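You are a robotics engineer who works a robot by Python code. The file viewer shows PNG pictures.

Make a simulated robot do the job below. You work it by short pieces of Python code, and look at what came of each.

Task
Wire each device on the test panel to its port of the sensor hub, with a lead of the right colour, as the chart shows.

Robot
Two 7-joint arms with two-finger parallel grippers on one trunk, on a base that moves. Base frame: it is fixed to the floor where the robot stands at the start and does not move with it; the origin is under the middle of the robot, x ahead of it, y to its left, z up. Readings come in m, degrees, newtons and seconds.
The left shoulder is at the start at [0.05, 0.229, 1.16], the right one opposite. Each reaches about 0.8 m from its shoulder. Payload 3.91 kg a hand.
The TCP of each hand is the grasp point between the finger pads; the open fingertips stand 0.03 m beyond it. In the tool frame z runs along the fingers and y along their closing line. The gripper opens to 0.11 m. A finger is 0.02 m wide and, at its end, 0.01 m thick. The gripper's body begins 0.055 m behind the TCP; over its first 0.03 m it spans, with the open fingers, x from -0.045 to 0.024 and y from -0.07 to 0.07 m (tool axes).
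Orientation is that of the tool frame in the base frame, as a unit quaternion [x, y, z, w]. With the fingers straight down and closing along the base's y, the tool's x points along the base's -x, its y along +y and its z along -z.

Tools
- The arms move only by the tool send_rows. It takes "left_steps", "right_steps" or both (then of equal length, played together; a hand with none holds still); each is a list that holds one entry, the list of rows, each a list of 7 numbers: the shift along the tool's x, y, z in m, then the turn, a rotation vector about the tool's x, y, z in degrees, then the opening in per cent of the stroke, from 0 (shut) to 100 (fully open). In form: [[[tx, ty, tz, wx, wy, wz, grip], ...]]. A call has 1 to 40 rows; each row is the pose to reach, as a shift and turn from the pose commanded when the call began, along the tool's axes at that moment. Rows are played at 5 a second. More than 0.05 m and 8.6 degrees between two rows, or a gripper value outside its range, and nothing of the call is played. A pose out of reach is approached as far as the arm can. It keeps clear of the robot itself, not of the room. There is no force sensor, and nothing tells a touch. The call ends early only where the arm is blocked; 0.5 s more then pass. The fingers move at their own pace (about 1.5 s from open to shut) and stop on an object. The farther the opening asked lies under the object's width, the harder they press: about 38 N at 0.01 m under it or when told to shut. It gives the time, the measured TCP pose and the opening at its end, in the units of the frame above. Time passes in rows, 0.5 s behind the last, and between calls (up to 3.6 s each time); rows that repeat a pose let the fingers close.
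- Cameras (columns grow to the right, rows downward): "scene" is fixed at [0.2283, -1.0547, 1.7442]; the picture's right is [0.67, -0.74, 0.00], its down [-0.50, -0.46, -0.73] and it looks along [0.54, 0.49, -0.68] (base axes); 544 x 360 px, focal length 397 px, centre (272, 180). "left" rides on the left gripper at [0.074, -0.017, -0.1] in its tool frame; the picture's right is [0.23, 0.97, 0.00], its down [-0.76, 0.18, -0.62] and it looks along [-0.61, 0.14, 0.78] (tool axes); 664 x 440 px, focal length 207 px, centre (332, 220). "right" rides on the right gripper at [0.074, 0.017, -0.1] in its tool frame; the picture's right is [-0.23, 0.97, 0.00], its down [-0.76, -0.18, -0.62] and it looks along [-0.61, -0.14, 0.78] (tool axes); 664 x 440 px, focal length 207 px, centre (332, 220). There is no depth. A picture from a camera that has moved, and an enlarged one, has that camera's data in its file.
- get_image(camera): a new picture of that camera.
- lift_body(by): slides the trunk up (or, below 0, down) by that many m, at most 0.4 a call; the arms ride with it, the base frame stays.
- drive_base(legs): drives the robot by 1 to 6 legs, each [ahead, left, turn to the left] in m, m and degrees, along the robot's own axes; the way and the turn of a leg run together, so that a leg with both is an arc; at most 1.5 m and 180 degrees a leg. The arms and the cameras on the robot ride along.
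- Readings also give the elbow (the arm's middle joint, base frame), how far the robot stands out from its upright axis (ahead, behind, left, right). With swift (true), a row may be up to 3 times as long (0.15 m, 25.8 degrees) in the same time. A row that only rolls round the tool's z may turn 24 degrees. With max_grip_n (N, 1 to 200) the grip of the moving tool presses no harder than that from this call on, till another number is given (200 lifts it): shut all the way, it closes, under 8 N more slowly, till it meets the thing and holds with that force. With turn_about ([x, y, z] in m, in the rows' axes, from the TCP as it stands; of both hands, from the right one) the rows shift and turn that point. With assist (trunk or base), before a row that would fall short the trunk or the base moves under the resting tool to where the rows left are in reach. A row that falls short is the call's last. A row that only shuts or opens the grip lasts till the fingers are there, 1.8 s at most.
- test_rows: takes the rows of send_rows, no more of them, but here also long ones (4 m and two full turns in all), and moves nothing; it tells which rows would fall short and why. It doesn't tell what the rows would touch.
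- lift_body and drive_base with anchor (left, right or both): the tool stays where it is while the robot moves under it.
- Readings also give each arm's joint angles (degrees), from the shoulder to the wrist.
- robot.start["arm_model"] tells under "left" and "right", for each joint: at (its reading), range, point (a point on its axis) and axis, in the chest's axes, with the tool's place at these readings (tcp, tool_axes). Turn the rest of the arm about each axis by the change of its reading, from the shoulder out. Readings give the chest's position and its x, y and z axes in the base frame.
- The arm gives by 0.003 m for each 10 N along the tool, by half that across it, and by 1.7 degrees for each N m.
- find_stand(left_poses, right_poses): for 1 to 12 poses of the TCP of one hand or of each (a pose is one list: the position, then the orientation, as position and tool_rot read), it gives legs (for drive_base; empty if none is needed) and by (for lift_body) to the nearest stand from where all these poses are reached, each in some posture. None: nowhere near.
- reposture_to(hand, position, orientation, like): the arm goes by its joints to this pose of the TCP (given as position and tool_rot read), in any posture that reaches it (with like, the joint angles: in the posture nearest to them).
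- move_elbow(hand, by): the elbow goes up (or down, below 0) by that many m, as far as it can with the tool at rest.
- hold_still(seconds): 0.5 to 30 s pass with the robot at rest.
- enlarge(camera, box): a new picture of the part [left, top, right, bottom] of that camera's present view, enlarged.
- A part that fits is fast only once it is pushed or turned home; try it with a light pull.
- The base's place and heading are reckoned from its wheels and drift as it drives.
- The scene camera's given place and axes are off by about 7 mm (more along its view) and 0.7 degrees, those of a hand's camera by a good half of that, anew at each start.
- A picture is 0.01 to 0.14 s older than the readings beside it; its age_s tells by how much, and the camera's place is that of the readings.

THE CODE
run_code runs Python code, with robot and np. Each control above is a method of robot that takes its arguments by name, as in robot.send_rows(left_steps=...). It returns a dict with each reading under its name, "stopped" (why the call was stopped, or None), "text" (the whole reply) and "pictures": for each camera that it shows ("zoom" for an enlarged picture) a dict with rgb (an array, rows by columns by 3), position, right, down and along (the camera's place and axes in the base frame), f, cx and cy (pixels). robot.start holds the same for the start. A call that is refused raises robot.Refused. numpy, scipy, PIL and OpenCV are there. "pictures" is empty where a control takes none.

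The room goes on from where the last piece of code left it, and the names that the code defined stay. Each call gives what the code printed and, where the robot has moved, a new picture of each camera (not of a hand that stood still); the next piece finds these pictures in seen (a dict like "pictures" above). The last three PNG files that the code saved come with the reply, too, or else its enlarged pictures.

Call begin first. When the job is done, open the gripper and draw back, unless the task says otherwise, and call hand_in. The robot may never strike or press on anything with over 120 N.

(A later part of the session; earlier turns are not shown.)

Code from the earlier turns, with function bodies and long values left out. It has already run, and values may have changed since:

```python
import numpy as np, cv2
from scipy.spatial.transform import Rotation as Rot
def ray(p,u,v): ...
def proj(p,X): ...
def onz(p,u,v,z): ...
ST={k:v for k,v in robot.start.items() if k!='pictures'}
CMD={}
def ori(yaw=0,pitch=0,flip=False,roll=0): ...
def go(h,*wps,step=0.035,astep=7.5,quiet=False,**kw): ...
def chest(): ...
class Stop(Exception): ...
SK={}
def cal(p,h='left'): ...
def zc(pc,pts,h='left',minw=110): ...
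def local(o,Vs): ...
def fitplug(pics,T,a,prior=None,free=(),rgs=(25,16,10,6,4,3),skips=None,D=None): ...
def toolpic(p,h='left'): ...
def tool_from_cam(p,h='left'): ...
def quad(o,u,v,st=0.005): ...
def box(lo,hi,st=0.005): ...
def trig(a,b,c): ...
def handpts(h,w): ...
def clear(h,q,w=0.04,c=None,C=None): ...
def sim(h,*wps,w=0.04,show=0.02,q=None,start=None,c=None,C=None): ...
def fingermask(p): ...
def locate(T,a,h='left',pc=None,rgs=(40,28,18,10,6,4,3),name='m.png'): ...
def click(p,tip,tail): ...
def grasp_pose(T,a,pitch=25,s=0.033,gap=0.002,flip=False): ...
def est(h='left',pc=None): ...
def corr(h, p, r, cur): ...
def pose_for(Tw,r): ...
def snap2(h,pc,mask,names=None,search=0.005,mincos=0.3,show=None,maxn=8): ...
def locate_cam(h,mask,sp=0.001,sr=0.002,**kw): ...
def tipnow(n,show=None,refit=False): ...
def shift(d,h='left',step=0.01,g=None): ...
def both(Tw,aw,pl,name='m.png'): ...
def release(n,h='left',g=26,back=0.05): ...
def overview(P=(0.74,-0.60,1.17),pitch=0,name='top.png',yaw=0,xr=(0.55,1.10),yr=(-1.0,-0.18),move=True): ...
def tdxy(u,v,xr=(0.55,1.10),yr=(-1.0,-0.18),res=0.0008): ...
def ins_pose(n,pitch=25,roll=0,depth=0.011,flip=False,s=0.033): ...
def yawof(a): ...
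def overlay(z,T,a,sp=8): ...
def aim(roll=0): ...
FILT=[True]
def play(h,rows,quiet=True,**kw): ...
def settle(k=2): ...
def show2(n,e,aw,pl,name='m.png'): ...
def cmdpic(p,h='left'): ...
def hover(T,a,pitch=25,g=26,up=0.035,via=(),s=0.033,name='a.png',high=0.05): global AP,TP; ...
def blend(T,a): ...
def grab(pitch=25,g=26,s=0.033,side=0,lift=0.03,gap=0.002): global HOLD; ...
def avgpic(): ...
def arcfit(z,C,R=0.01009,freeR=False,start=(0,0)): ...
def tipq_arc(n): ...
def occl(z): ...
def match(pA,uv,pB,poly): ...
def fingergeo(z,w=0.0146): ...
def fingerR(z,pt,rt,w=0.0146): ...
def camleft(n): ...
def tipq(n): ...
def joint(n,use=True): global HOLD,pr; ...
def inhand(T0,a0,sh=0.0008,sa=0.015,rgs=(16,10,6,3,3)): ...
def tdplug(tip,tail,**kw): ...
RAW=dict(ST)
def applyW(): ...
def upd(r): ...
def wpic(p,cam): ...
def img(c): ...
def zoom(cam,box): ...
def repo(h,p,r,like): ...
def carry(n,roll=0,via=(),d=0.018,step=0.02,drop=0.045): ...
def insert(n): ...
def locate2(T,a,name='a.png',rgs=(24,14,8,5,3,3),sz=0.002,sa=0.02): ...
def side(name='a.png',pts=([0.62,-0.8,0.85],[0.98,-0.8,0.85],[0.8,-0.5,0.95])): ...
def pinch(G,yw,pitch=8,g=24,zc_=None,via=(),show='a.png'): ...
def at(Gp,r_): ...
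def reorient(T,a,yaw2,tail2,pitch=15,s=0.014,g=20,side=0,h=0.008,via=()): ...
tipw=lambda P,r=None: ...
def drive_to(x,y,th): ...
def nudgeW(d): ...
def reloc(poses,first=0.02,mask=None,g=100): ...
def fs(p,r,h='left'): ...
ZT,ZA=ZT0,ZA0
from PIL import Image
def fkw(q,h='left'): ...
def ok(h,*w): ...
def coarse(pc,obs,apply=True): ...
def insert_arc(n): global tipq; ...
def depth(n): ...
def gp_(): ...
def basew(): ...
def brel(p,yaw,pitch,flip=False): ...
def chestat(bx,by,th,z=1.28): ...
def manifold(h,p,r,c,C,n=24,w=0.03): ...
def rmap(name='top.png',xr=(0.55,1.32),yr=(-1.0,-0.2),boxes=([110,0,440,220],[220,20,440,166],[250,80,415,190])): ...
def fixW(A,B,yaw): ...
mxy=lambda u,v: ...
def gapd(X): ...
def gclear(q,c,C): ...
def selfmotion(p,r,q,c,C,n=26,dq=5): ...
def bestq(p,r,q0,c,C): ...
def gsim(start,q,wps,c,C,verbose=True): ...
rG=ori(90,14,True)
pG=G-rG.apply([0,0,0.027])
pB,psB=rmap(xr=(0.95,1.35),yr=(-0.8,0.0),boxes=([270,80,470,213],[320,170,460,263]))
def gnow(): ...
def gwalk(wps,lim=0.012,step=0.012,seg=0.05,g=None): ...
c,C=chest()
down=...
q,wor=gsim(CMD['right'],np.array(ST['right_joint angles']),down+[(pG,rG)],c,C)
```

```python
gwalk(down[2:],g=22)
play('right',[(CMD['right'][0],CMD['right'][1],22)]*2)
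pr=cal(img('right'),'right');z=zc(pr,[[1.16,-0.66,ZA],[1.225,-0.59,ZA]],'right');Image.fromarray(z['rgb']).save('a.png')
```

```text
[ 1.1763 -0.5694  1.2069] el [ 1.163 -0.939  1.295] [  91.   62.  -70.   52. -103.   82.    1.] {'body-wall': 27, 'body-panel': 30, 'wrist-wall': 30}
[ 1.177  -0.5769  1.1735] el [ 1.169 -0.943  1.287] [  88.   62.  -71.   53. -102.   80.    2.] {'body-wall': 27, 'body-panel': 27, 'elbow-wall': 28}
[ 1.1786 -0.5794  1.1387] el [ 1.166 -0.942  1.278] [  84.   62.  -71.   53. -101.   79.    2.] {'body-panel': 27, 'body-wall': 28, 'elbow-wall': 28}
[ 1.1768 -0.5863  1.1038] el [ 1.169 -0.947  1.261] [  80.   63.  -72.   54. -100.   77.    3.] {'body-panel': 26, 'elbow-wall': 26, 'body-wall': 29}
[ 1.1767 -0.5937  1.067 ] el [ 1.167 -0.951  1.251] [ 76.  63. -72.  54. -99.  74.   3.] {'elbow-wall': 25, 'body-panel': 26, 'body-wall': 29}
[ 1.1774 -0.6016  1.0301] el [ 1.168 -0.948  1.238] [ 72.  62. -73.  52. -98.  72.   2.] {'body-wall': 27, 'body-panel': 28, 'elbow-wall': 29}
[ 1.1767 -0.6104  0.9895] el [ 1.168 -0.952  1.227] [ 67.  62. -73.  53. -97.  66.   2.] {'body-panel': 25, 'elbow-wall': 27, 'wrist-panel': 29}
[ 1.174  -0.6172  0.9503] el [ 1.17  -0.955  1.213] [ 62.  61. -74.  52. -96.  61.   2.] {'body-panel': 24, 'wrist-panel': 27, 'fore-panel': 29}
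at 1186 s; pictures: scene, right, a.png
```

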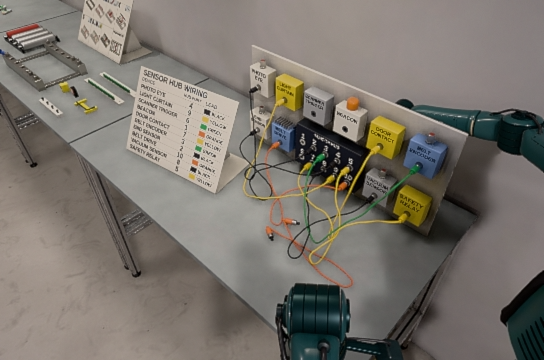

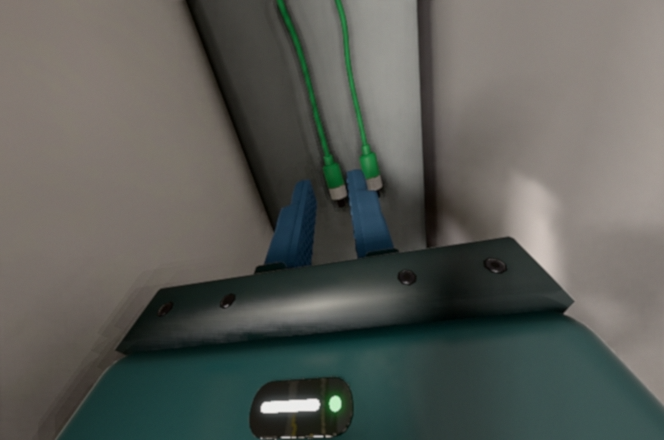

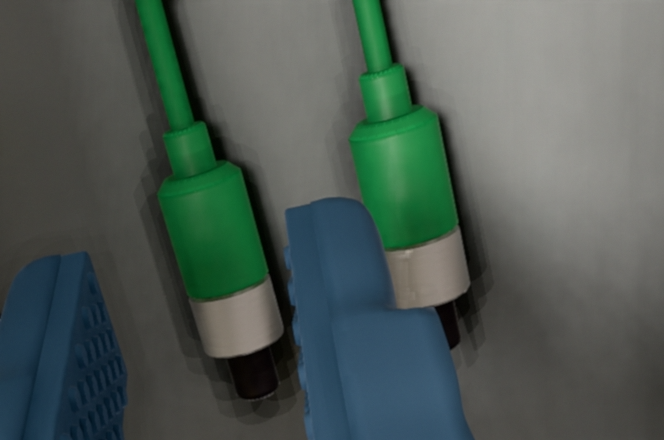

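```python
T,a=click(z,(256,393),(184,128));print(T,yawof(a))
F=fitplug([z],T,a,prior=lambda T,a:[(T[2]-ZA)/1e-4,a[2]/0.005],rgs=(20,12,8,5,3));T,a=F['T'],F['a'];print(T,yawof(a),F['q']);Image.fromarray(F['vis'][0]).save('b.png')
assert np.linalg.norm(T-[1.174,-0.65,ZA])<0.012
Gc=T-0.030*a;rG=ori(yawof(-a),12,True)
pG=np.array([Gc[0],Gc[1],ZT+0.0025+0.0095*np.sin(np.radians(12))])-rG.apply([0,0,0.0305]);print(pG)
FILT[0]=False
try:
    gwalk([(pG+[0,0,0.025],rG)],g=22,step=0.01);gwalk([(pG,rG)],g=22,step=0.005)
    go('right',(None,None,0),quiet=True);print('width',ST['right_width'])
    assert 0.0125<ST['right_width']<0.0165
    gwalk([(pG+[0.001,0.008,0.05],rG)],g=0,step=0.01)
finally: FILT[0]=True
```

```text
len 0.0527
[ 1.175  -0.6529  0.8555] -86.91314156467215
[ 1.1758 -0.6529  0.8556] -86.17080267335284 [0.89]
[ 1.1742 -0.6293  0.8818]
[ 1.1748 -0.6291  0.9081] el [ 1.159 -0.951  1.196] [ 58.  58. -74.  47. -94.  59.  -4.] {'fore-panel': 22, 'body-panel': 24, 'body-wall': 27}
[ 1.1746 -0.6291  0.8825] el [ 1.144 -0.945  1.18 ] [ 56.  55. -73.  42. -92.  57.  -8.] {'fore-panel': 11, 'elbow-panel': 16, 'body-panel': 23}
too tight
Traceback (most recent call last):
  File "code206", line 8, in <module>
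    gwalk([(pG+[0,0,0.025],rG)],g=22,step=0.01);gwalk([(pG,rG)],g=22,step=0.005)
                                                ~~~~~^^^^^^^^^^^^^^^^^^^^^^^^^^^
  File "code204", line 12, in gwalk
    if gnow()<lim: print('too tight');raise Stop()
                                      ^^^^^^^^^^^^
Stop
at 1189 s; pictures: scene, right, b.png
```

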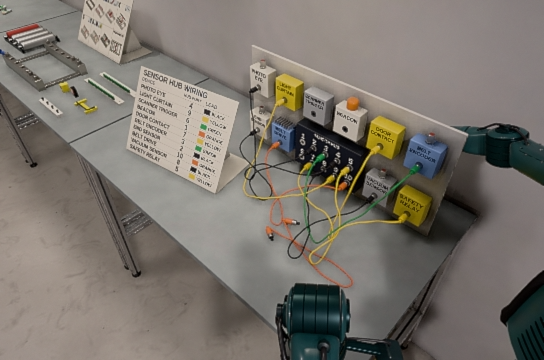

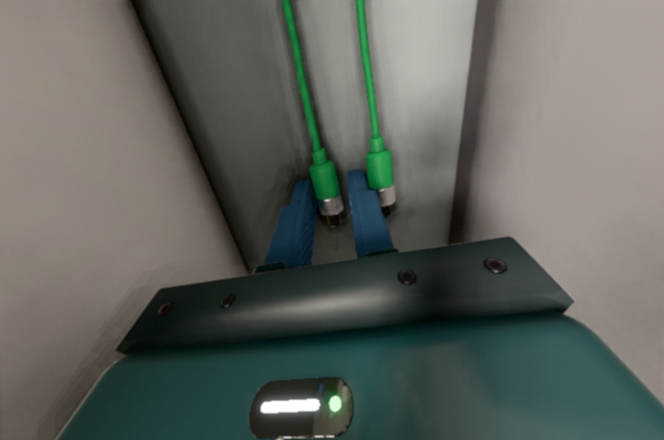

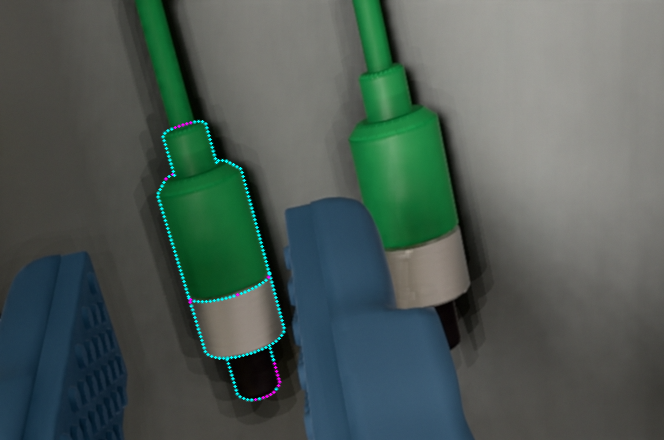

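```python
go('right',(None,None,0),quiet=True);print('width',ST['right_width'])
assert 0.0125<ST['right_width']<0.0165
gwalk([(pG+[0.001,0.0,0.03],ori(92,14,True))],lim=0.008,g=0,step=0.008)
gwalk([((1.175,-0.618,0.95),ori(90,14,True))]+down[3:0:-1],g=0)
print(ST['right_width'])
```

```text
width 0.0146
[ 1.1749 -0.6292  0.912 ] el [ 1.165 -0.96   1.201] [ 59.  60. -77.  51. -93.  56.  -1.] {'body-panel': 24, 'fore-panel': 28, 'body-wall': 29}
[ 1.1743 -0.6185  0.9511] el [ 1.169 -0.952  1.215] [ 64.  61. -76.  52. -95.  61.   2.] {'body-panel': 25, 'wrist-panel': 28, 'elbow-wall': 28}
[ 1.1762 -0.6085  0.9912] el [ 1.168 -0.951  1.229] [ 68.  62. -75.  52. -96.  66.   2.] {'body-panel': 26, 'elbow-wall': 28, 'body-wall': 29}
[ 1.176  -0.6002  1.029 ] el [ 1.167 -0.946  1.242] [ 73.  62. -74.  52. -97.  72.   2.] {'body-panel': 26, 'fore-panel': 28, 'body-wall': 29}
[ 1.1769 -0.5933  1.0659] el [ 1.167 -0.948  1.252] [ 77.  62. -74.  53. -98.  74.   2.] {'body-panel': 26, 'elbow-wall': 27, 'body-wall': 29}
[ 1.1763 -0.5865  1.1028] el [ 1.168 -0.945  1.265] [  80.   63.  -72.   54. -100.   76.    2.] {'elbow-wall': 25, 'body-panel': 27, 'body-wall': 28}
[ 1.1785 -0.5802  1.1398] el [ 1.166 -0.941  1.278] [  84.   62.  -72.   53. -101.   79.    2.] {'body-panel': 27, 'body-wall': 28, 'elbow-wall': 29}
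[ 1.1763 -0.5755  1.1745] el [ 1.167 -0.941  1.284] [  88.   62.  -70.   53. -103.   81.    2.] {'body-panel': 26, 'elbow-wall': 28, 'body-wall': 29}
[ 1.1765 -0.5707  1.2073] el [ 1.164 -0.94   1.293] [  91.   62.  -69.   53. -104.   82.    2.] {'body-panel': 28, 'body-wall': 29, 'elbow-wall': 30}
[ 1.1751 -0.5648  1.2398] el [ 1.158 -0.936  1.305] [  95.   60.  -68.   51. -105.   83.    1.] {'body-wall': 29, 'wrist-wall': 32, 'elbow-wall': 35}
0.0146
at 1201 s; pictures: scene, right
```

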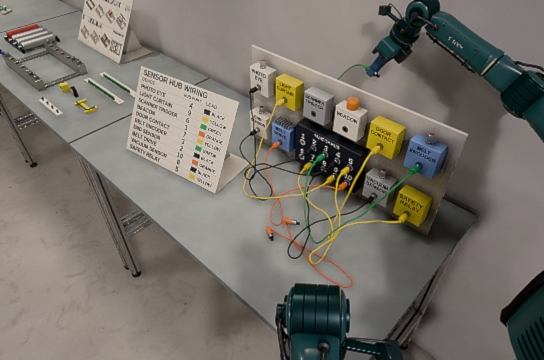

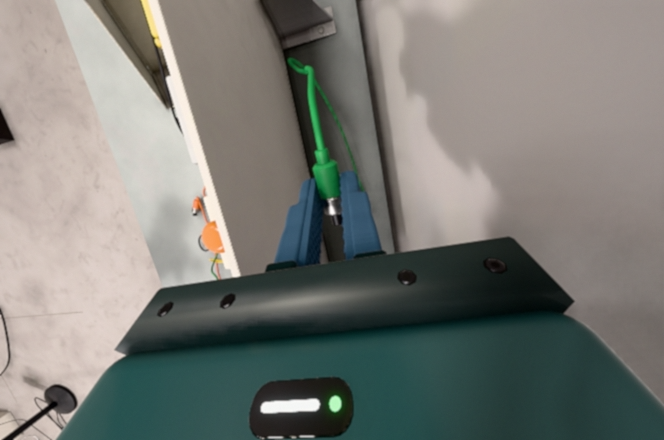

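```python
c,C=chest()
upw=[((1.176,-0.565,1.36),ori(90,40,True)),((1.178,-0.585,1.48),ori(90,54,True)),((1.178,-0.65,1.62),ori(90,70,True))]
q,wor=gsim(CMD['right'],np.array(ST['right_joint angles']),upw,c,C);ok('right',*upw);assert wor>0.02
go('right',*upw,step=0.012,astep=3);gnow()
pr=cal(img('right'),'right');z=zc(pr,[[1.12,-0.75,0.9],[1.26,-0.5,0.9]],'right');Image.fromarray(z['rgb']).save('a.png')
```

```text
[ 1.176 -0.565  1.36 ] e0.0000 [ 106.   59.  -66.   50. -110.   84.   -0.] el [ 1.156 -0.939  1.342] {'body-wall': 29, 'wrist-wall': 32, 'elbow-wall': 34, 'fore-wall': 39}
[ 1.178 -0.585  1.48 ] e0.0000 [ 117.   57.  -63.   50. -114.   83.   -1.] el [ 1.153 -0.948  1.377] {'body-wall': 27, 'wrist-wall': 30, 'fore-wall': 37, 'elbow-wall': 38}
[ 1.178 -0.65   1.62 ] e0.0000 [ 131.   54.  -60.   50. -118.   84.   -2.] el [ 1.149 -0.97   1.421] {'body-wall': 27, 'wrist-wall': 30, 'fore-wall': 37, 'elbow-wall': 39}
right at [ 1.1789 -0.6507  1.6207] err mm [ 0.9 -0.7  0.7] ang 0.39 w 0.0146 q [132.0, 54.4, -60.4, 50.0, -117.5, 83.6, -2.5] t 1208.7
[ 1.1789 -0.6507  1.6207] el [ 1.15  -0.972  1.425] [ 132.   54.  -60.   50. -118.   84.   -2.] {'body-wall': 26, 'wrist-wall': 29, 'fore-wall': 36}
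at 1209 s; pictures: scene, right, a.png
```

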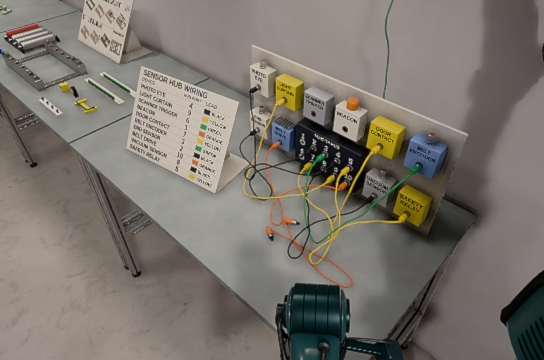

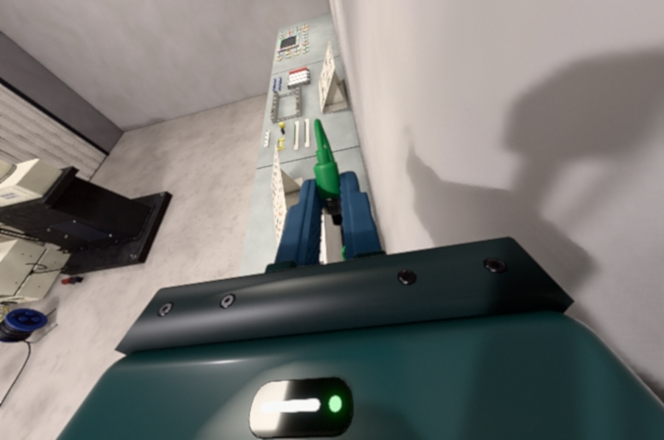

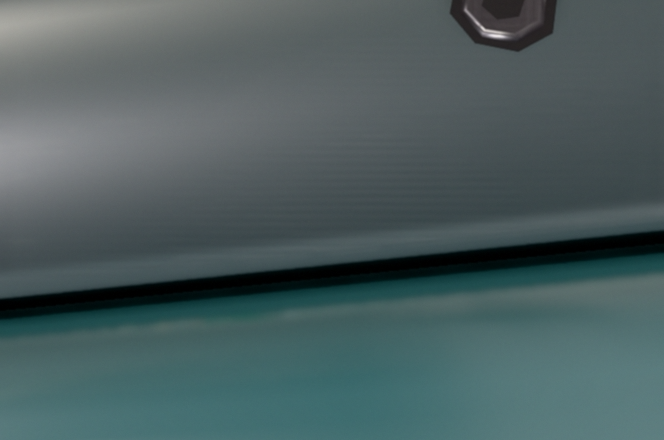

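```python
go('right',(CMD['right'][0]+[-0.015,0,0.01],None),step=0.006,quiet=True)
b,t=basew();drive_to(b[0],b[1]-0.10,t);gnow()
Image.fromarray(zoom('scene',[330,0,544,142])['rgb']).save('a.png')
```

```text
base [0.7726, -1.3184, 109.1] None
world [ 0.7297 -1.3547  0.    ]
[ 1.1645 -0.7529  1.6321] el [ 1.139 -1.071  1.43 ] [ 133.   52.  -61.   49. -118.   84.   -1.] {'body-wall': 40, 'wrist-wall': 43, 'fore-wall': 50}
at 1216 s; pictures: scene, right, left, a.png
```

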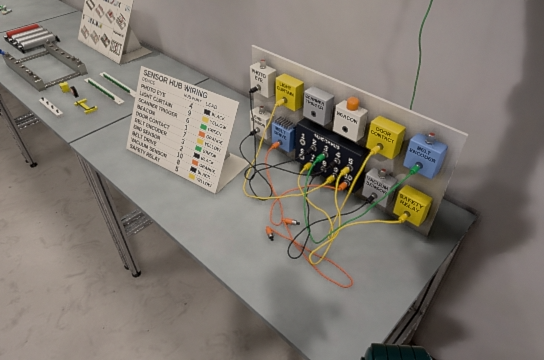

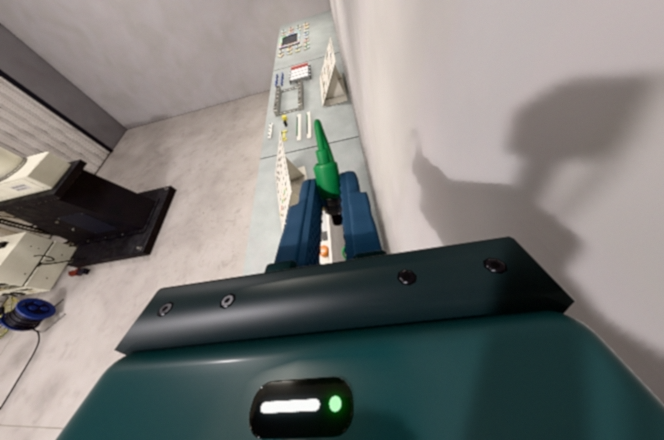

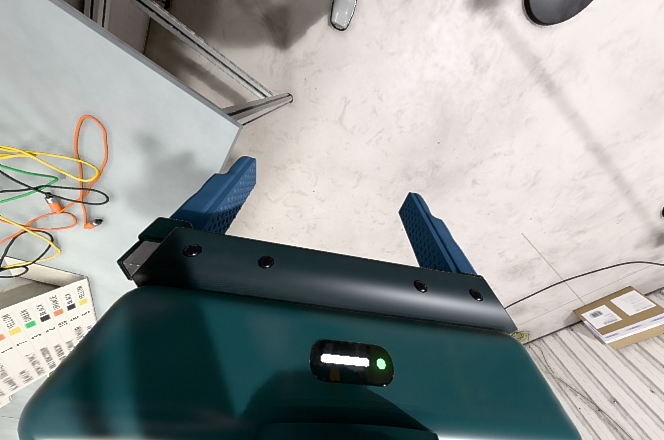

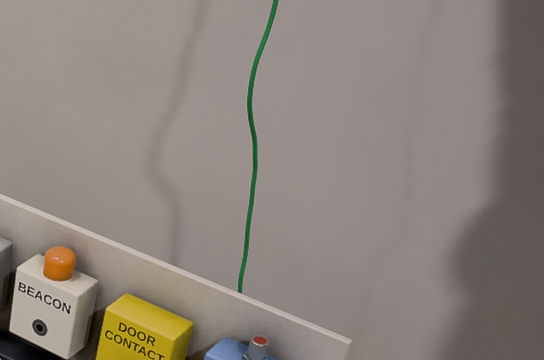

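```python
ps=img('scene');zs=zoom('scene',[330,0,544,142]);im=zs['rgb'].copy()
for nm,(x,y),col in (('now',(1.1645,-0.715),(255,0,0)),('before',(1.179,-0.612),(0,0,255))):
    for zz in np.arange(1.0,1.65,0.03):
        u,v=np.ravel(proj(zs,np.array([x,y,zz])));cv2.circle(im,(int(u),int(v)),2,col,-1)
Image.fromarray(im).save('a.png')
for n in ('enc','door','beacon','scan'): print(n,proj(zs,SK[n]).round(0))
```

```text
enc [223. 408.]
door [125. 361.]
beacon [ 36. 319.]
scan [-45. 281.]
at 1219 s; pictures: a.png
```

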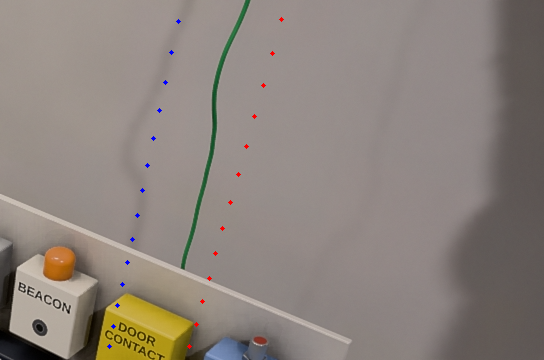

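```python
b,t=basew();drive_to(b[0],b[1]-0.33,t);gnow()
Image.fromarray(zoom('scene',[380,60,544,260])['rgb']).save('a.png')
```

```text
base [0.8105, -1.6527, 109.4] None
world [ 0.7288 -1.6912  0.    ]
[ 1.1567 -1.0832  1.6323] el [ 1.139 -1.4    1.429] [ 133.   52.  -61.   49. -118.   84.   -1.] {'body-wall': 45, 'wrist-wall': 48, 'fore-wall': 55}
at 1226 s; pictures: scene, right, left, a.png
```

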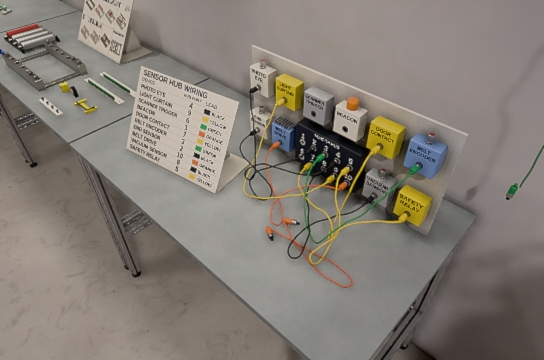

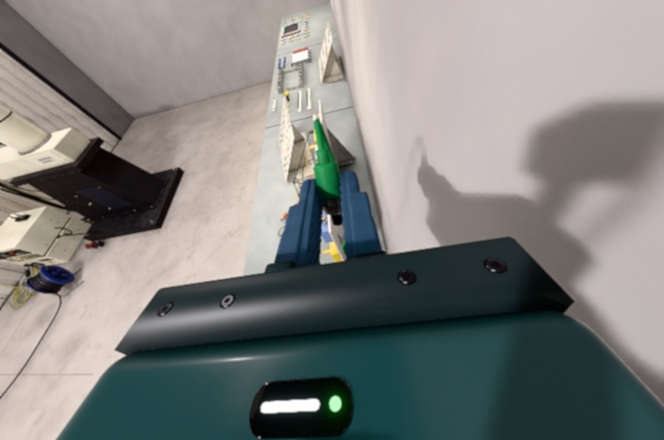

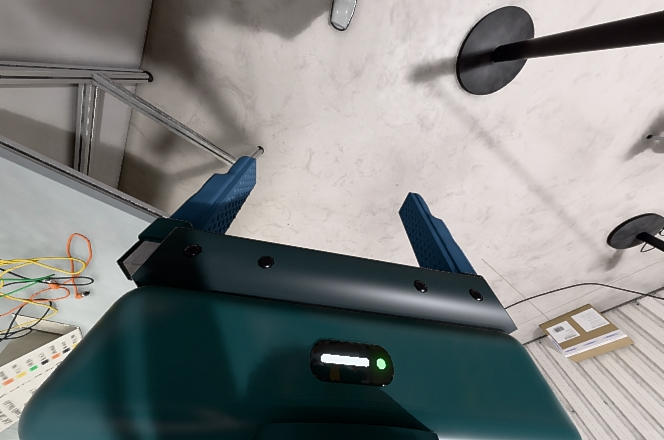

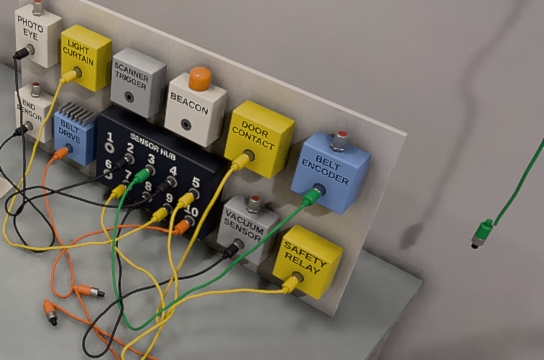

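```python
drive_to(0.48,-1.58,102)
w=[brel([0.52,-0.42,1.62],0,72,True),brel([0.45,-0.26,1.60],10,72,True)]
sim('right',*w,show=0.1);ok('right',*w);go('right',*w,step=0.015)
print(RAW['stands out'])
drive_to(0.33,-1.42,40)
drive_to(0.27,-1.40,-16.4)
print(basew(),ST['right_position'],ST['left_position'])
```

```text
base [0.5476, -1.5706, 108.6] None
world [ 0.4771 -1.5794  0.    ]
sim err 0.0000 margin 24 q [ 125.   51.  -55.   96. -104.   91.   35.] {}
right at [ 0.6375 -1.0861  1.6009] err mm [-0.4674 -0.9404  0.9   ] ang 0.25 w 0.0146 q [124.9, 50.8, -55.3, 96.0, -104.3, 90.6, 34.4] t 1237.6
[0.48, 0.295, 0.54, 0.532]
base [0.3731, -1.4271, 46.6] None
world [ 0.3203 -1.4167  0.    ]
base [0.3282, -1.412, -10.3] None
world [ 0.2774 -1.3966  0.    ]
(array([ 0.2774, -1.3966,  0.    ]), np.float64(-16.90846281029513)) [ 0.6254 -1.7783  1.6   ] [ 0.6771 -1.2964  1.159 ]
at 1246 s; pictures: scene, right, left
```

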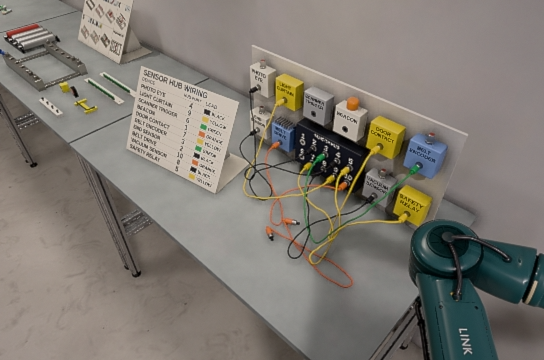

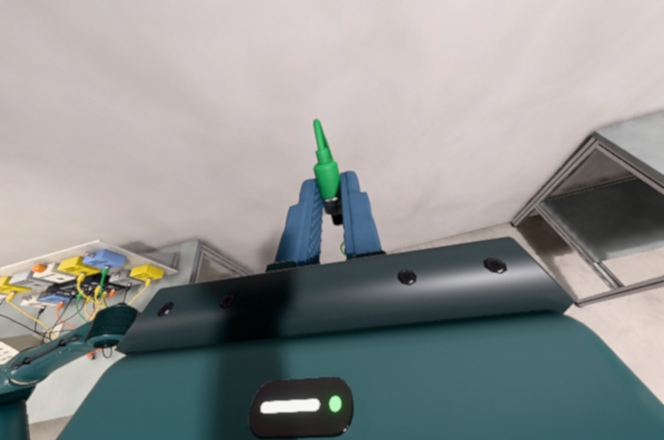

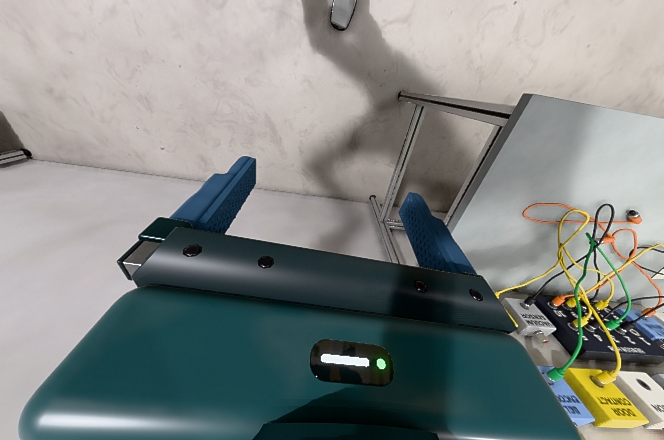

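```python
pc=cal(img('left'));c0=onz(pc,527,94,ZT);c1=onz(pc,655,114,ZT);c2=onz(pc,452,224,ZT);print(c0,c1,c2)
yaw=np.degrees(np.arctan2(*(c1-c0)[[1,0]]))-90;print(yaw,np.degrees(np.arctan2(*(c2-c0)[[1,0]])))
assert np.linalg.norm(c0[:2]-[0.5776,-0.9496])<0.06
fixW([c0[:2]],[np.array([0.5776,-0.9496])],0);print(basew())
drive_to(0.26,-0.68,-16)
pc=cal(img('left'));Image.fromarray(pc['rgb']).save('a.png')
```

```text
[ 0.5808 -0.9596  0.8475] [ 0.5781 -0.7021  0.8475] [ 0.8614 -0.9649  0.8475]
0.592111976606688 -1.0804710314417967
res [array([0., 0.])]
(array([ 0.2743, -1.3865,  0.    ]), np.float64(-16.90846281029513))
base [0.2218, -0.7215, -8.4] None
world [ 0.248  -0.6884  0.    ]
at 1256 s; pictures: scene, right, left, a.png
```

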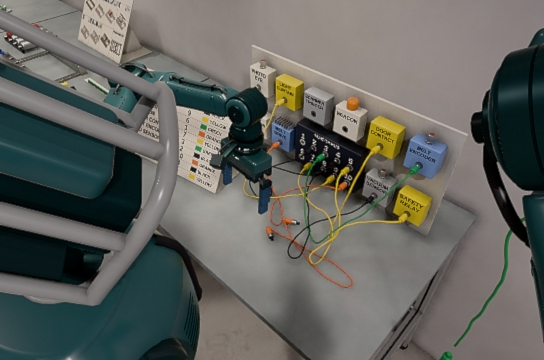

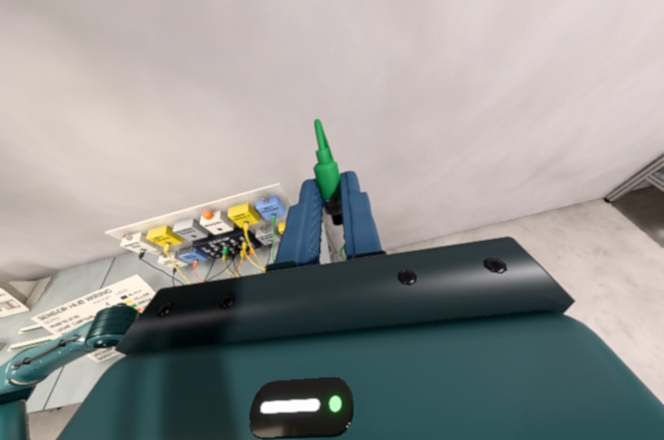

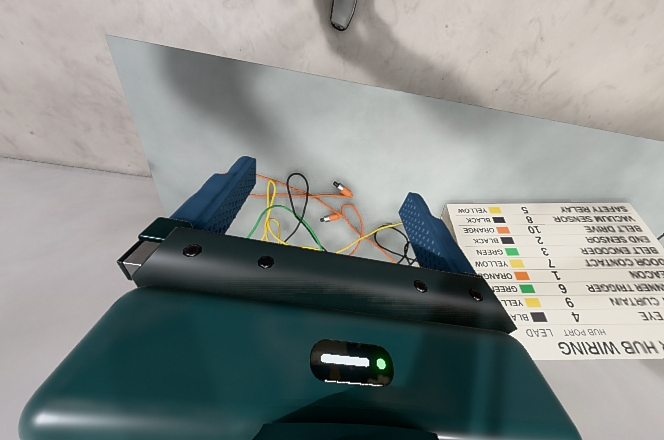

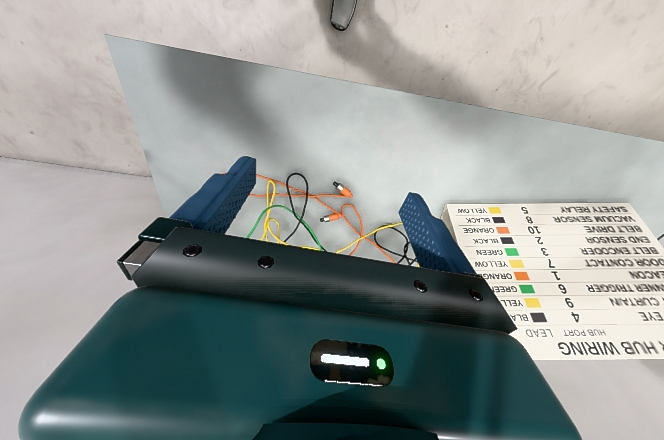

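```python
c0=onz(pc,106,35,ZT);c1=onz(pc,660,138,ZT);yaw=np.degrees(np.arctan2(*(c1-c0)[[1,0]]))-90;print(c0,c1,yaw)
assert np.linalg.norm(c0[:2]-[0.5776,-0.9496])<0.06 and abs(yaw)<5
fixW([c0[:2]],[np.array([0.5776,-0.9496])],-yaw);print(basew())
drive_to(0.362,-0.67,-15)
w=[((0.85,-0.52,1.17),ori(8,35),100)]
sim('left',*w,w=0.11,show=0.06);ok('left',*w);go('left',*w,quiet=True);settle()
pc=cal(img('left'));print({n:np.ravel(proj(pc,SK[n])).round(0) for n in('1','6','scan','beacon')})
reloc([None],first=0.018)
```

```text
[ 0.5771 -0.9291  0.8475] [0.5692 0.0681 0.8475] 0.45235580336611747
res [array([0., 0.])]
(array([ 0.2505, -0.7063,  0.    ]), np.float64(-15.460818613661246))
base [0.3304, -0.6686, -7.8] None
world [ 0.3647 -0.6672  0.    ]
sim err 0.0000 margin 12 q [ 99.  63. -90. 132.  63. -93.  90.] {}
{'1': array([356., 154.]), '6': array([359., 127.]), 'scan': array([329., 212.]), 'beacon': array([256., 195.])}
['scan', '1', '6'] [-5.1 -0.8  0.8] [ 0.1  -0.07  0.04] 0.2
yaw fix 0.04 shift [-5.1 -0.8  0.8]
at 1266 s; pictures: scene, right, left, 2186_zoom.png, 2187_zoom.png
```

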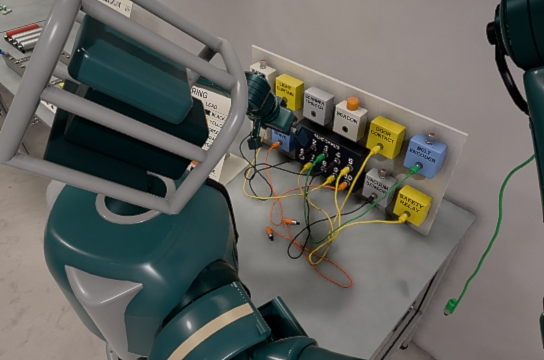

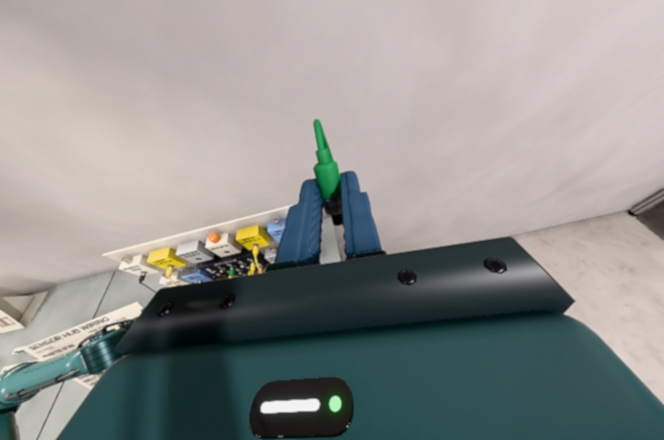

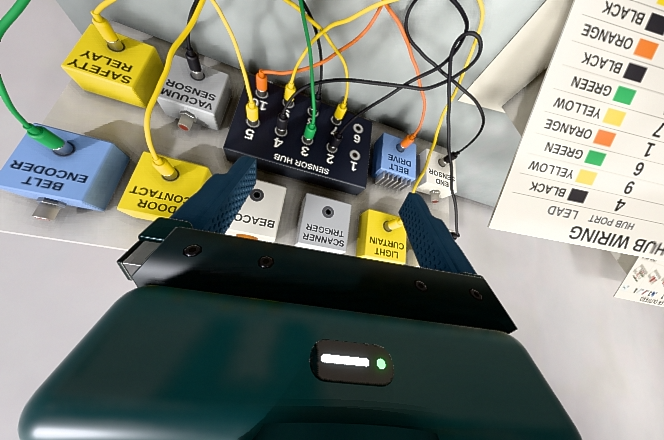

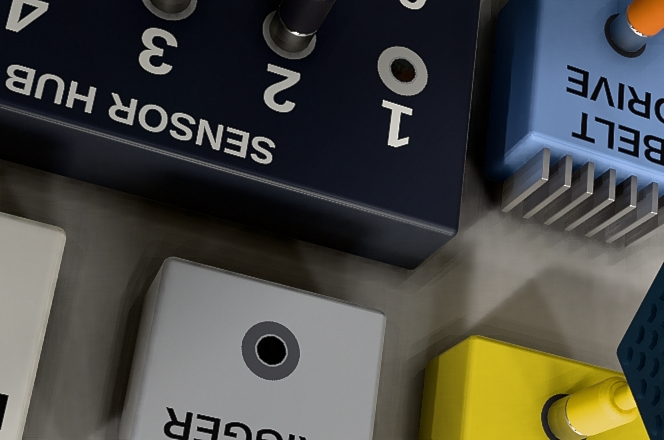

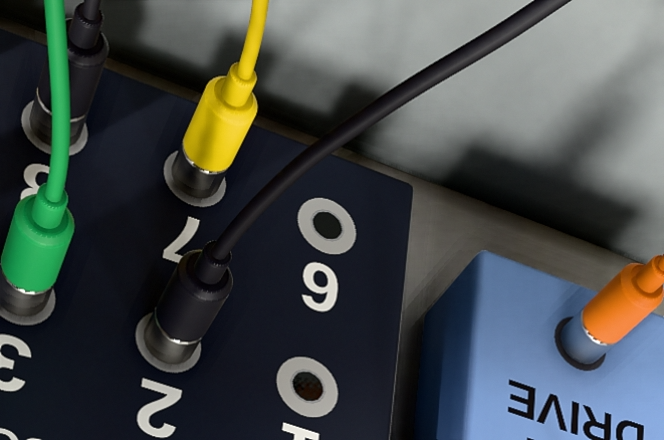

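```python
reloc([((0.87,-0.55,1.19),ori(0,35)),((0.88,-0.50,1.16),ori(-8,35))],first=0.006)
print(basew())
w=[((0.78,-0.36,1.24),ori(0,15),100),((0.72,-0.24,1.24),ori(-20,5),100)]
sim('left',*w,w=0.11,show=0.08);ok('left',*w);go('left',*w,quiet=True)
ps=img('scene');print(ST['right_position'],ST['right_joint angles'])
zs=zoom('scene',[400,250,520,330]);Image.fromarray(zs['rgb']).save('a.png')
o,d=ray(ps,447,314);P=np.array(ST['right_position'])
t=(P[:2]+[0.03,0]-o[:2])@d[:2]/(d[:2]@d[:2]);print(o+t*d)
```

```text
['beacon', 'scan', '1', '6'] [ 1.  -0.9 -0.2] [0.04 0.19 0.08] 0.37
['scan', 'beacon', '1', '6'] [ 1.6 -0.6 -0.4] [0.03 0.1  0.13] 0.06
yaw fix 0.11 shift [ 1.3 -0.7 -0.3]
(array([ 0.3615, -0.6696,  0.    ]), np.float64(-14.716017411481323))
sim err 0.0001 margin 1 q [  98.  110.  -67.  116.  101. -114.    3.] {}
[ 0.7248 -1.0374  1.6   ] [125.0, 50.7, -55.3, 95.8, -104.3, 90.7, 34.2]
[ 0.7549 -1.0437  1.0136]
at 1280 s; pictures: scene, left, a.png
```

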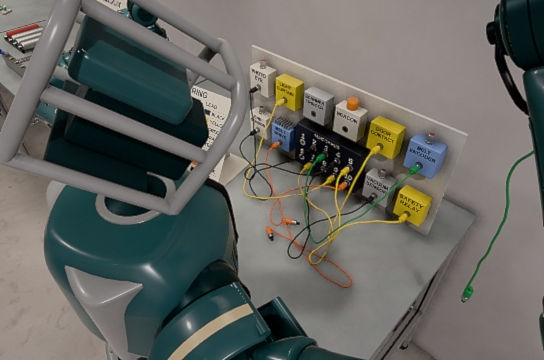

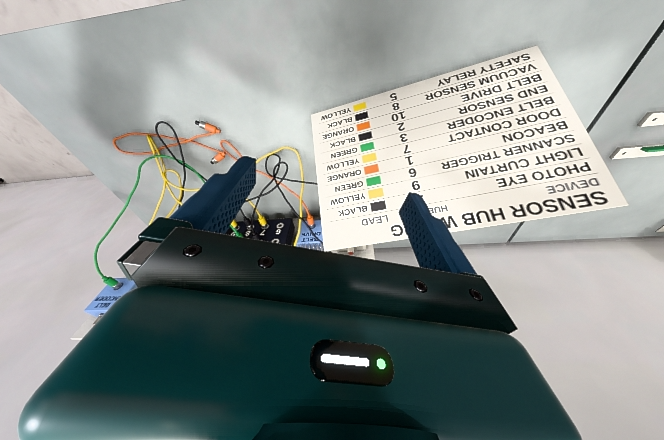

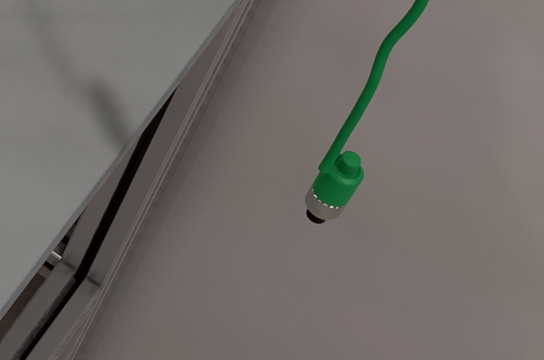

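```python
w=[((0.72,-0.80,1.58),ori(25,72,True),None,0.012),((0.745,-0.55,1.54),ori(45,72,True),None,0.012),((0.755,-0.455,1.50),ori(48,72,True),None,0.006)]
w2=[((0.755,-0.455,1.462),ori(48,72,True),None,0.004),((0.745,-0.475,1.447),ori(47,72,True),None,0.007),((0.71,-0.545,1.41),ori(45,70,True),None,0.01),((0.67,-0.63,1.375),ori(42,68,True),None,0.01)]
sim('right',*w,*w2,show=0.08);ok('right',*w,*w2)
go('right',*w,astep=4,quiet=True)
upd(robot.hold_still(seconds=3))
pc=cal(img('left'));Image.fromarray(zc(pc,[[0.68,-0.52,ZT],[0.86,-0.36,ZT],[0.77,-0.44,0.96]])['rgb']).save('b.png')
go('right',*w2,astep=4)
pc=cal(img('left'));z=zc(pc,[[0.62,-0.6,ZT],[0.86,-0.34,ZT]]);Image.fromarray(z['rgb']).save('a.png')
```

```text
sim err 0.0002 margin 7 q [ 112.   15.  -68.  130. -120.   69.   74.] {}
right at [ 0.6688 -0.6319  1.3746] err mm [-1.2 -1.9 -0.4] ang 0.30 w 0.0146 q [111.3, 15.5, -67.9, 130.1, -119.4, 68.9, 73.3] t 1306.9
at 1307 s; pictures: scene, right, b.png, a.png
```

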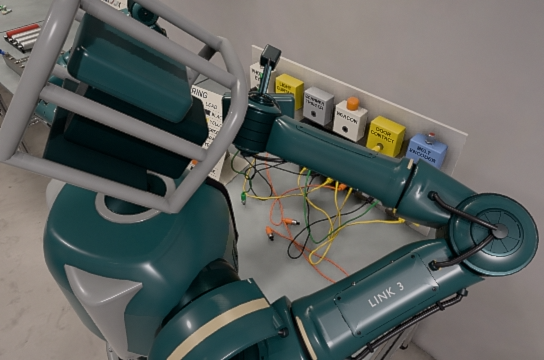

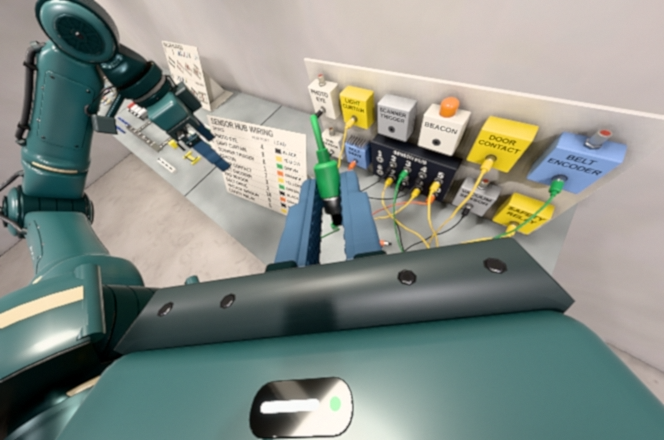

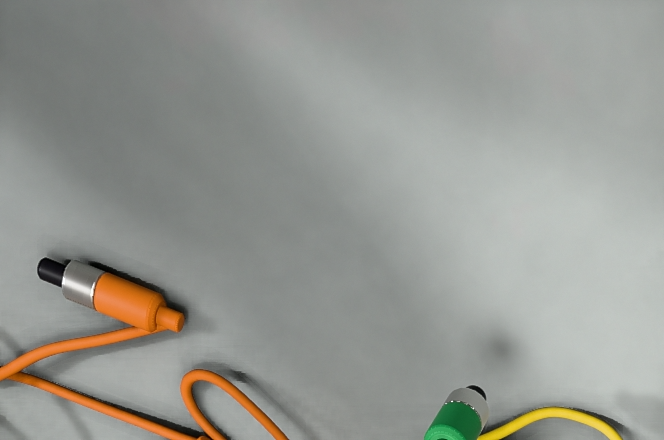

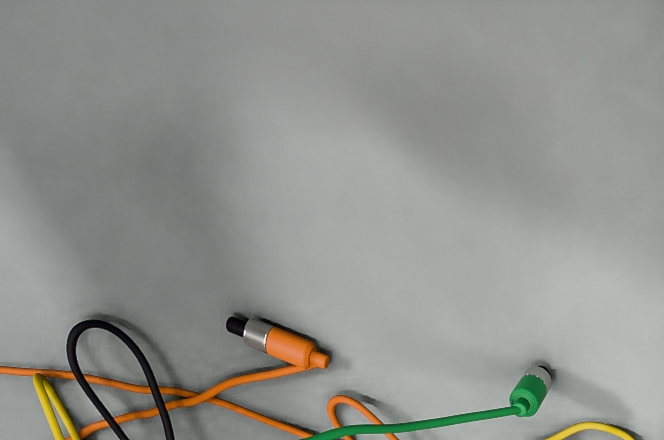

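```python
w2=[((0.655,-0.72,1.365),ori(38,66,True),None,0.008),((0.655,-0.78,1.33),ori(35,64,True),None,0.008)]
sim('right',*w2,show=0.08);ok('right',*w2)
go('right',*w2,astep=4);upd(robot.hold_still(seconds=0.6))
pc=cal(img('left'));z=zc(pc,[[0.66,-0.6,ZT],[0.90,-0.34,ZT]]);Image.fromarray(z['rgb']).save('a.png')
```

```text
sim err 0.0163 margin 1 q [  99.   45.  -57.  143. -103.   70.   57.] {}
right hand would fall short: row 2 (row 2: joint 4 at its end (1 is at the shoulder); short by 0.033 m and 2.0 degrees; the last pose is in reach with the trunk moved by -0.05 m; with assist the robot looks for a place from which the rows are in reach)
Traceback (most recent call last):
  File "code217", line 2, in <module>
    sim('right',*w2,show=0.08);ok('right',*w2)
                               ~~^^^^^^^^^^^^^
  File "code148", line 3, in ok
    if 'every row is in reach' not in t: print(t);raise Stop()
                                                  ^^^^^^^^^^^^
Stop
at 1308 s; pictures: scene
```

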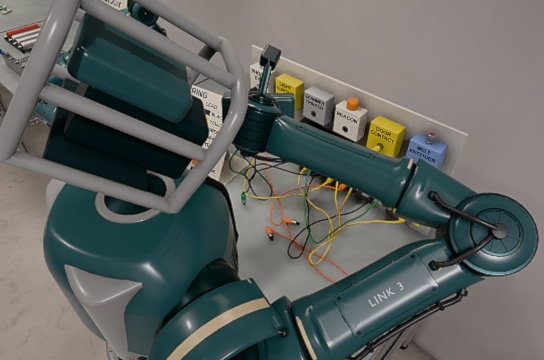

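```python
w2=[((0.67,-0.72,1.365),ori(62,66,True),None,0.008),((0.67,-0.78,1.335),ori(75,64,True),None,0.008)]
sim('right',*w2,show=0.08);ok('right',*w2)
go('right',*w2,astep=3);upd(robot.hold_still(seconds=0.6))
pc=cal(img('left'));z=zc(pc,[[0.66,-0.6,ZT],[0.90,-0.34,ZT]]);Image.fromarray(z['rgb']).save('a.png')
```

```text
sim err 0.0001 margin 11 q [ 83.  49. -53. 127. -63.  55. -10.] {}
right at [ 0.6697 -0.7805  1.3366] err mm [-0.3 -0.5  1.6] ang 0.27 w 0.0146 q [83.7, 48.7, -51.9, 126.1, -62.2, 55.7, -9.8] t 1312.1
at 1313 s; pictures: scene, right, a.png
```

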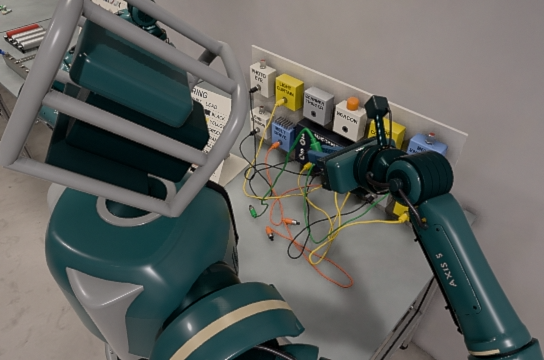

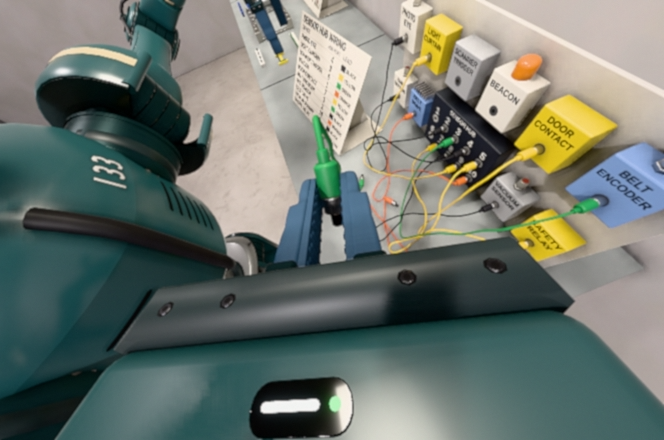

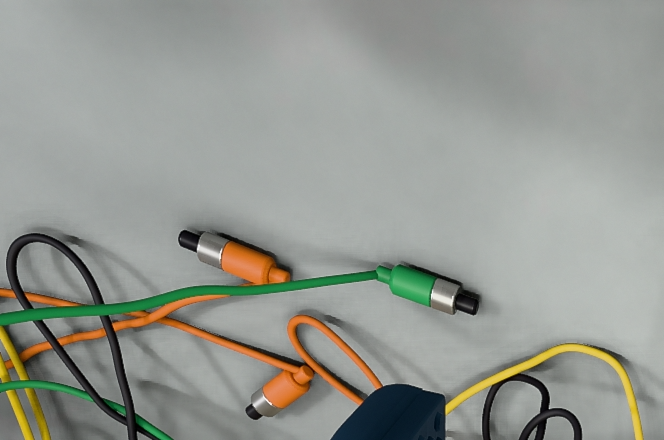

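```python
w2=[((0.675,-0.87,1.22),ori(78,64,True),None,0.012),((0.68,-0.94,1.06),ori(78,66,True),None,0.012)]
sim('right',*w2,show=0.08);ok('right',*w2)
go('right',*w2,astep=3,quiet=True)
w=[((0.76,-0.38,1.2),ori(0,5),100),((0.77,-0.47,1.08),ori(30,5),100)]
sim('left',*w,w=0.11,show=0.06);ok('left',*w);go('left',*w,quiet=True);settle()
ov=overview(move=False)
```

```text
sim err 0.0000 margin 16 q [ 35.  69. -52. 109. -45.  57. -83.] {}
sim err 0.0000 margin 2 q [ 80.  75. -81. 131.  83. -92. 101.] {}
at 1323 s; pictures: scene, right, left, top.png
```

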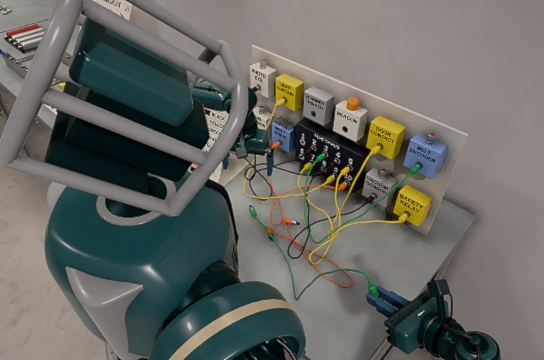

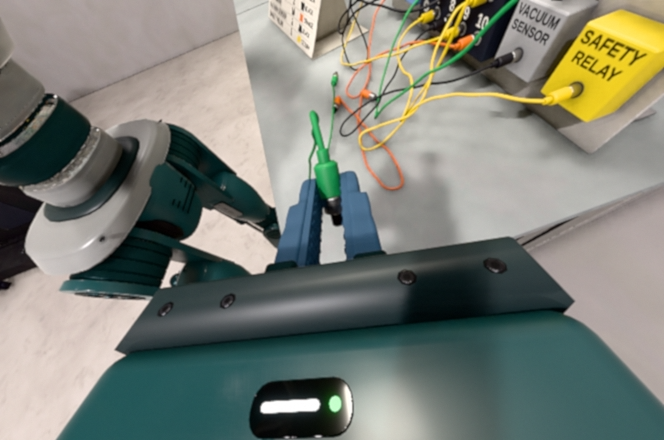

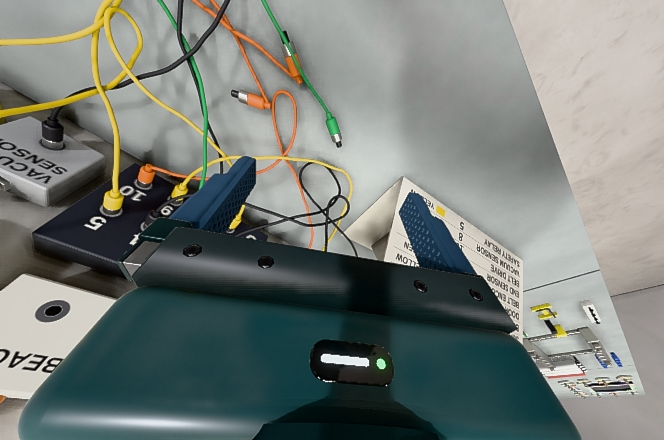

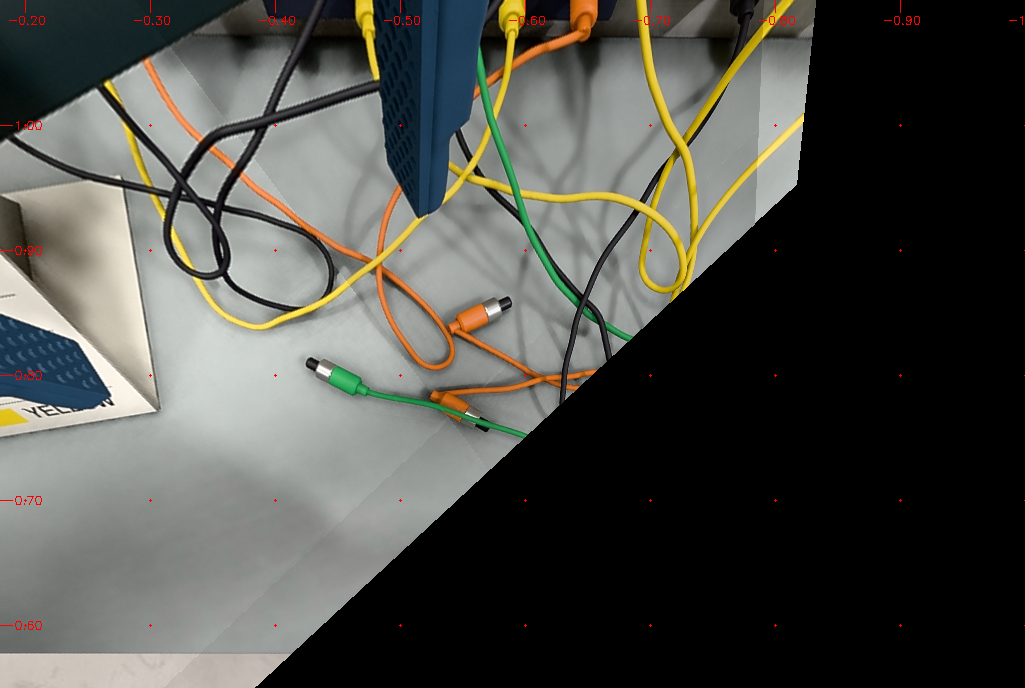

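```python
T,a=tdplug((308,362),(367,393))
T,a=locate(T,a,pc=ov,name='c.png')
hover(T,a,pitch=25,g=26)
grab(25,26,lift=0.05)
for roll in(-4,-8,-12,-16):
    r=aim(roll);tp,tr=pose_for(SK['6']-[0.018,0,0],r)
    print(roll,end=' ');sim('left',((0.82,-0.44,1.05),ori(20,25)),(tp+[-0.006,0,0.10],tr),(tp,tr),(tp+[0.029,0,0],tr),w=0.016,show=0.03)
```

```text
len 0.0527
plug [ 0.8097 -0.4272  0.8554] yaw 62.8 dip 0.0 [0.81]
sim err 0.0000 margin 13 q [ 54.  54. -92. 112.  42. -90. 144.] {'fing-table': 2}
plug [ 0.8106 -0.428   0.8544] yaw 63.0 dip 0.5 zG-ZA -1.3 [0.88]
dz -0.5 meas-cmd mm [ 1.2 -1.4  2.1]
width 0.0145
inhand [-30.91   0.63  42.69] shift along/up mm 1.09 0.03 pitch 24.8 [0.43]
-4 sim err 0.0001 margin 12 q [ 66.  59. -84.  83.  63. -53.  49.] {'fing-panel': 13, 'fing-plug2': 17, 'body-plug2': 17, 'fing-plug7': 17, 'body-panel': 19, 'body-pluglight': 21}
-8 sim err 0.0001 margin 12 q [ 65.  60. -84.  83.  67. -50.  46.] {'fing-panel': 13, 'fing-plug7': 17, 'fing-plug2': 18, 'body-panel': 19, 'body-pluglight': 19, 'body-plug2': 21, 'wrist-pluglight': 28}
-12 sim err 0.0001 margin 12 q [ 64.  61. -83.  82.  72. -46.  43.] {'fing-panel': 13, 'fing-plug7': 17, 'body-pluglight': 18, 'body-panel': 19, 'fing-plug2': 19, 'wrist-pluglight': 20, 'body-plug2': 24, 'fore-pluglight': 24, 'flange-pluglight': 27}
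-16 sim err 0.0002 margin 12 q [ 64.  62. -83.  81.  78. -43.  40.] {'fing-panel': 13, 'wrist-pluglight': 14, 'fing-plug7': 17, 'fore-pluglight': 18, 'body-panel': 19, 'fing-plug2': 19, 'body-pluglight': 20, 'flange-pluglight': 22, 'body-plug2': 27}
at 1330 s; pictures: scene, left, c.png, a.png, b.png
```

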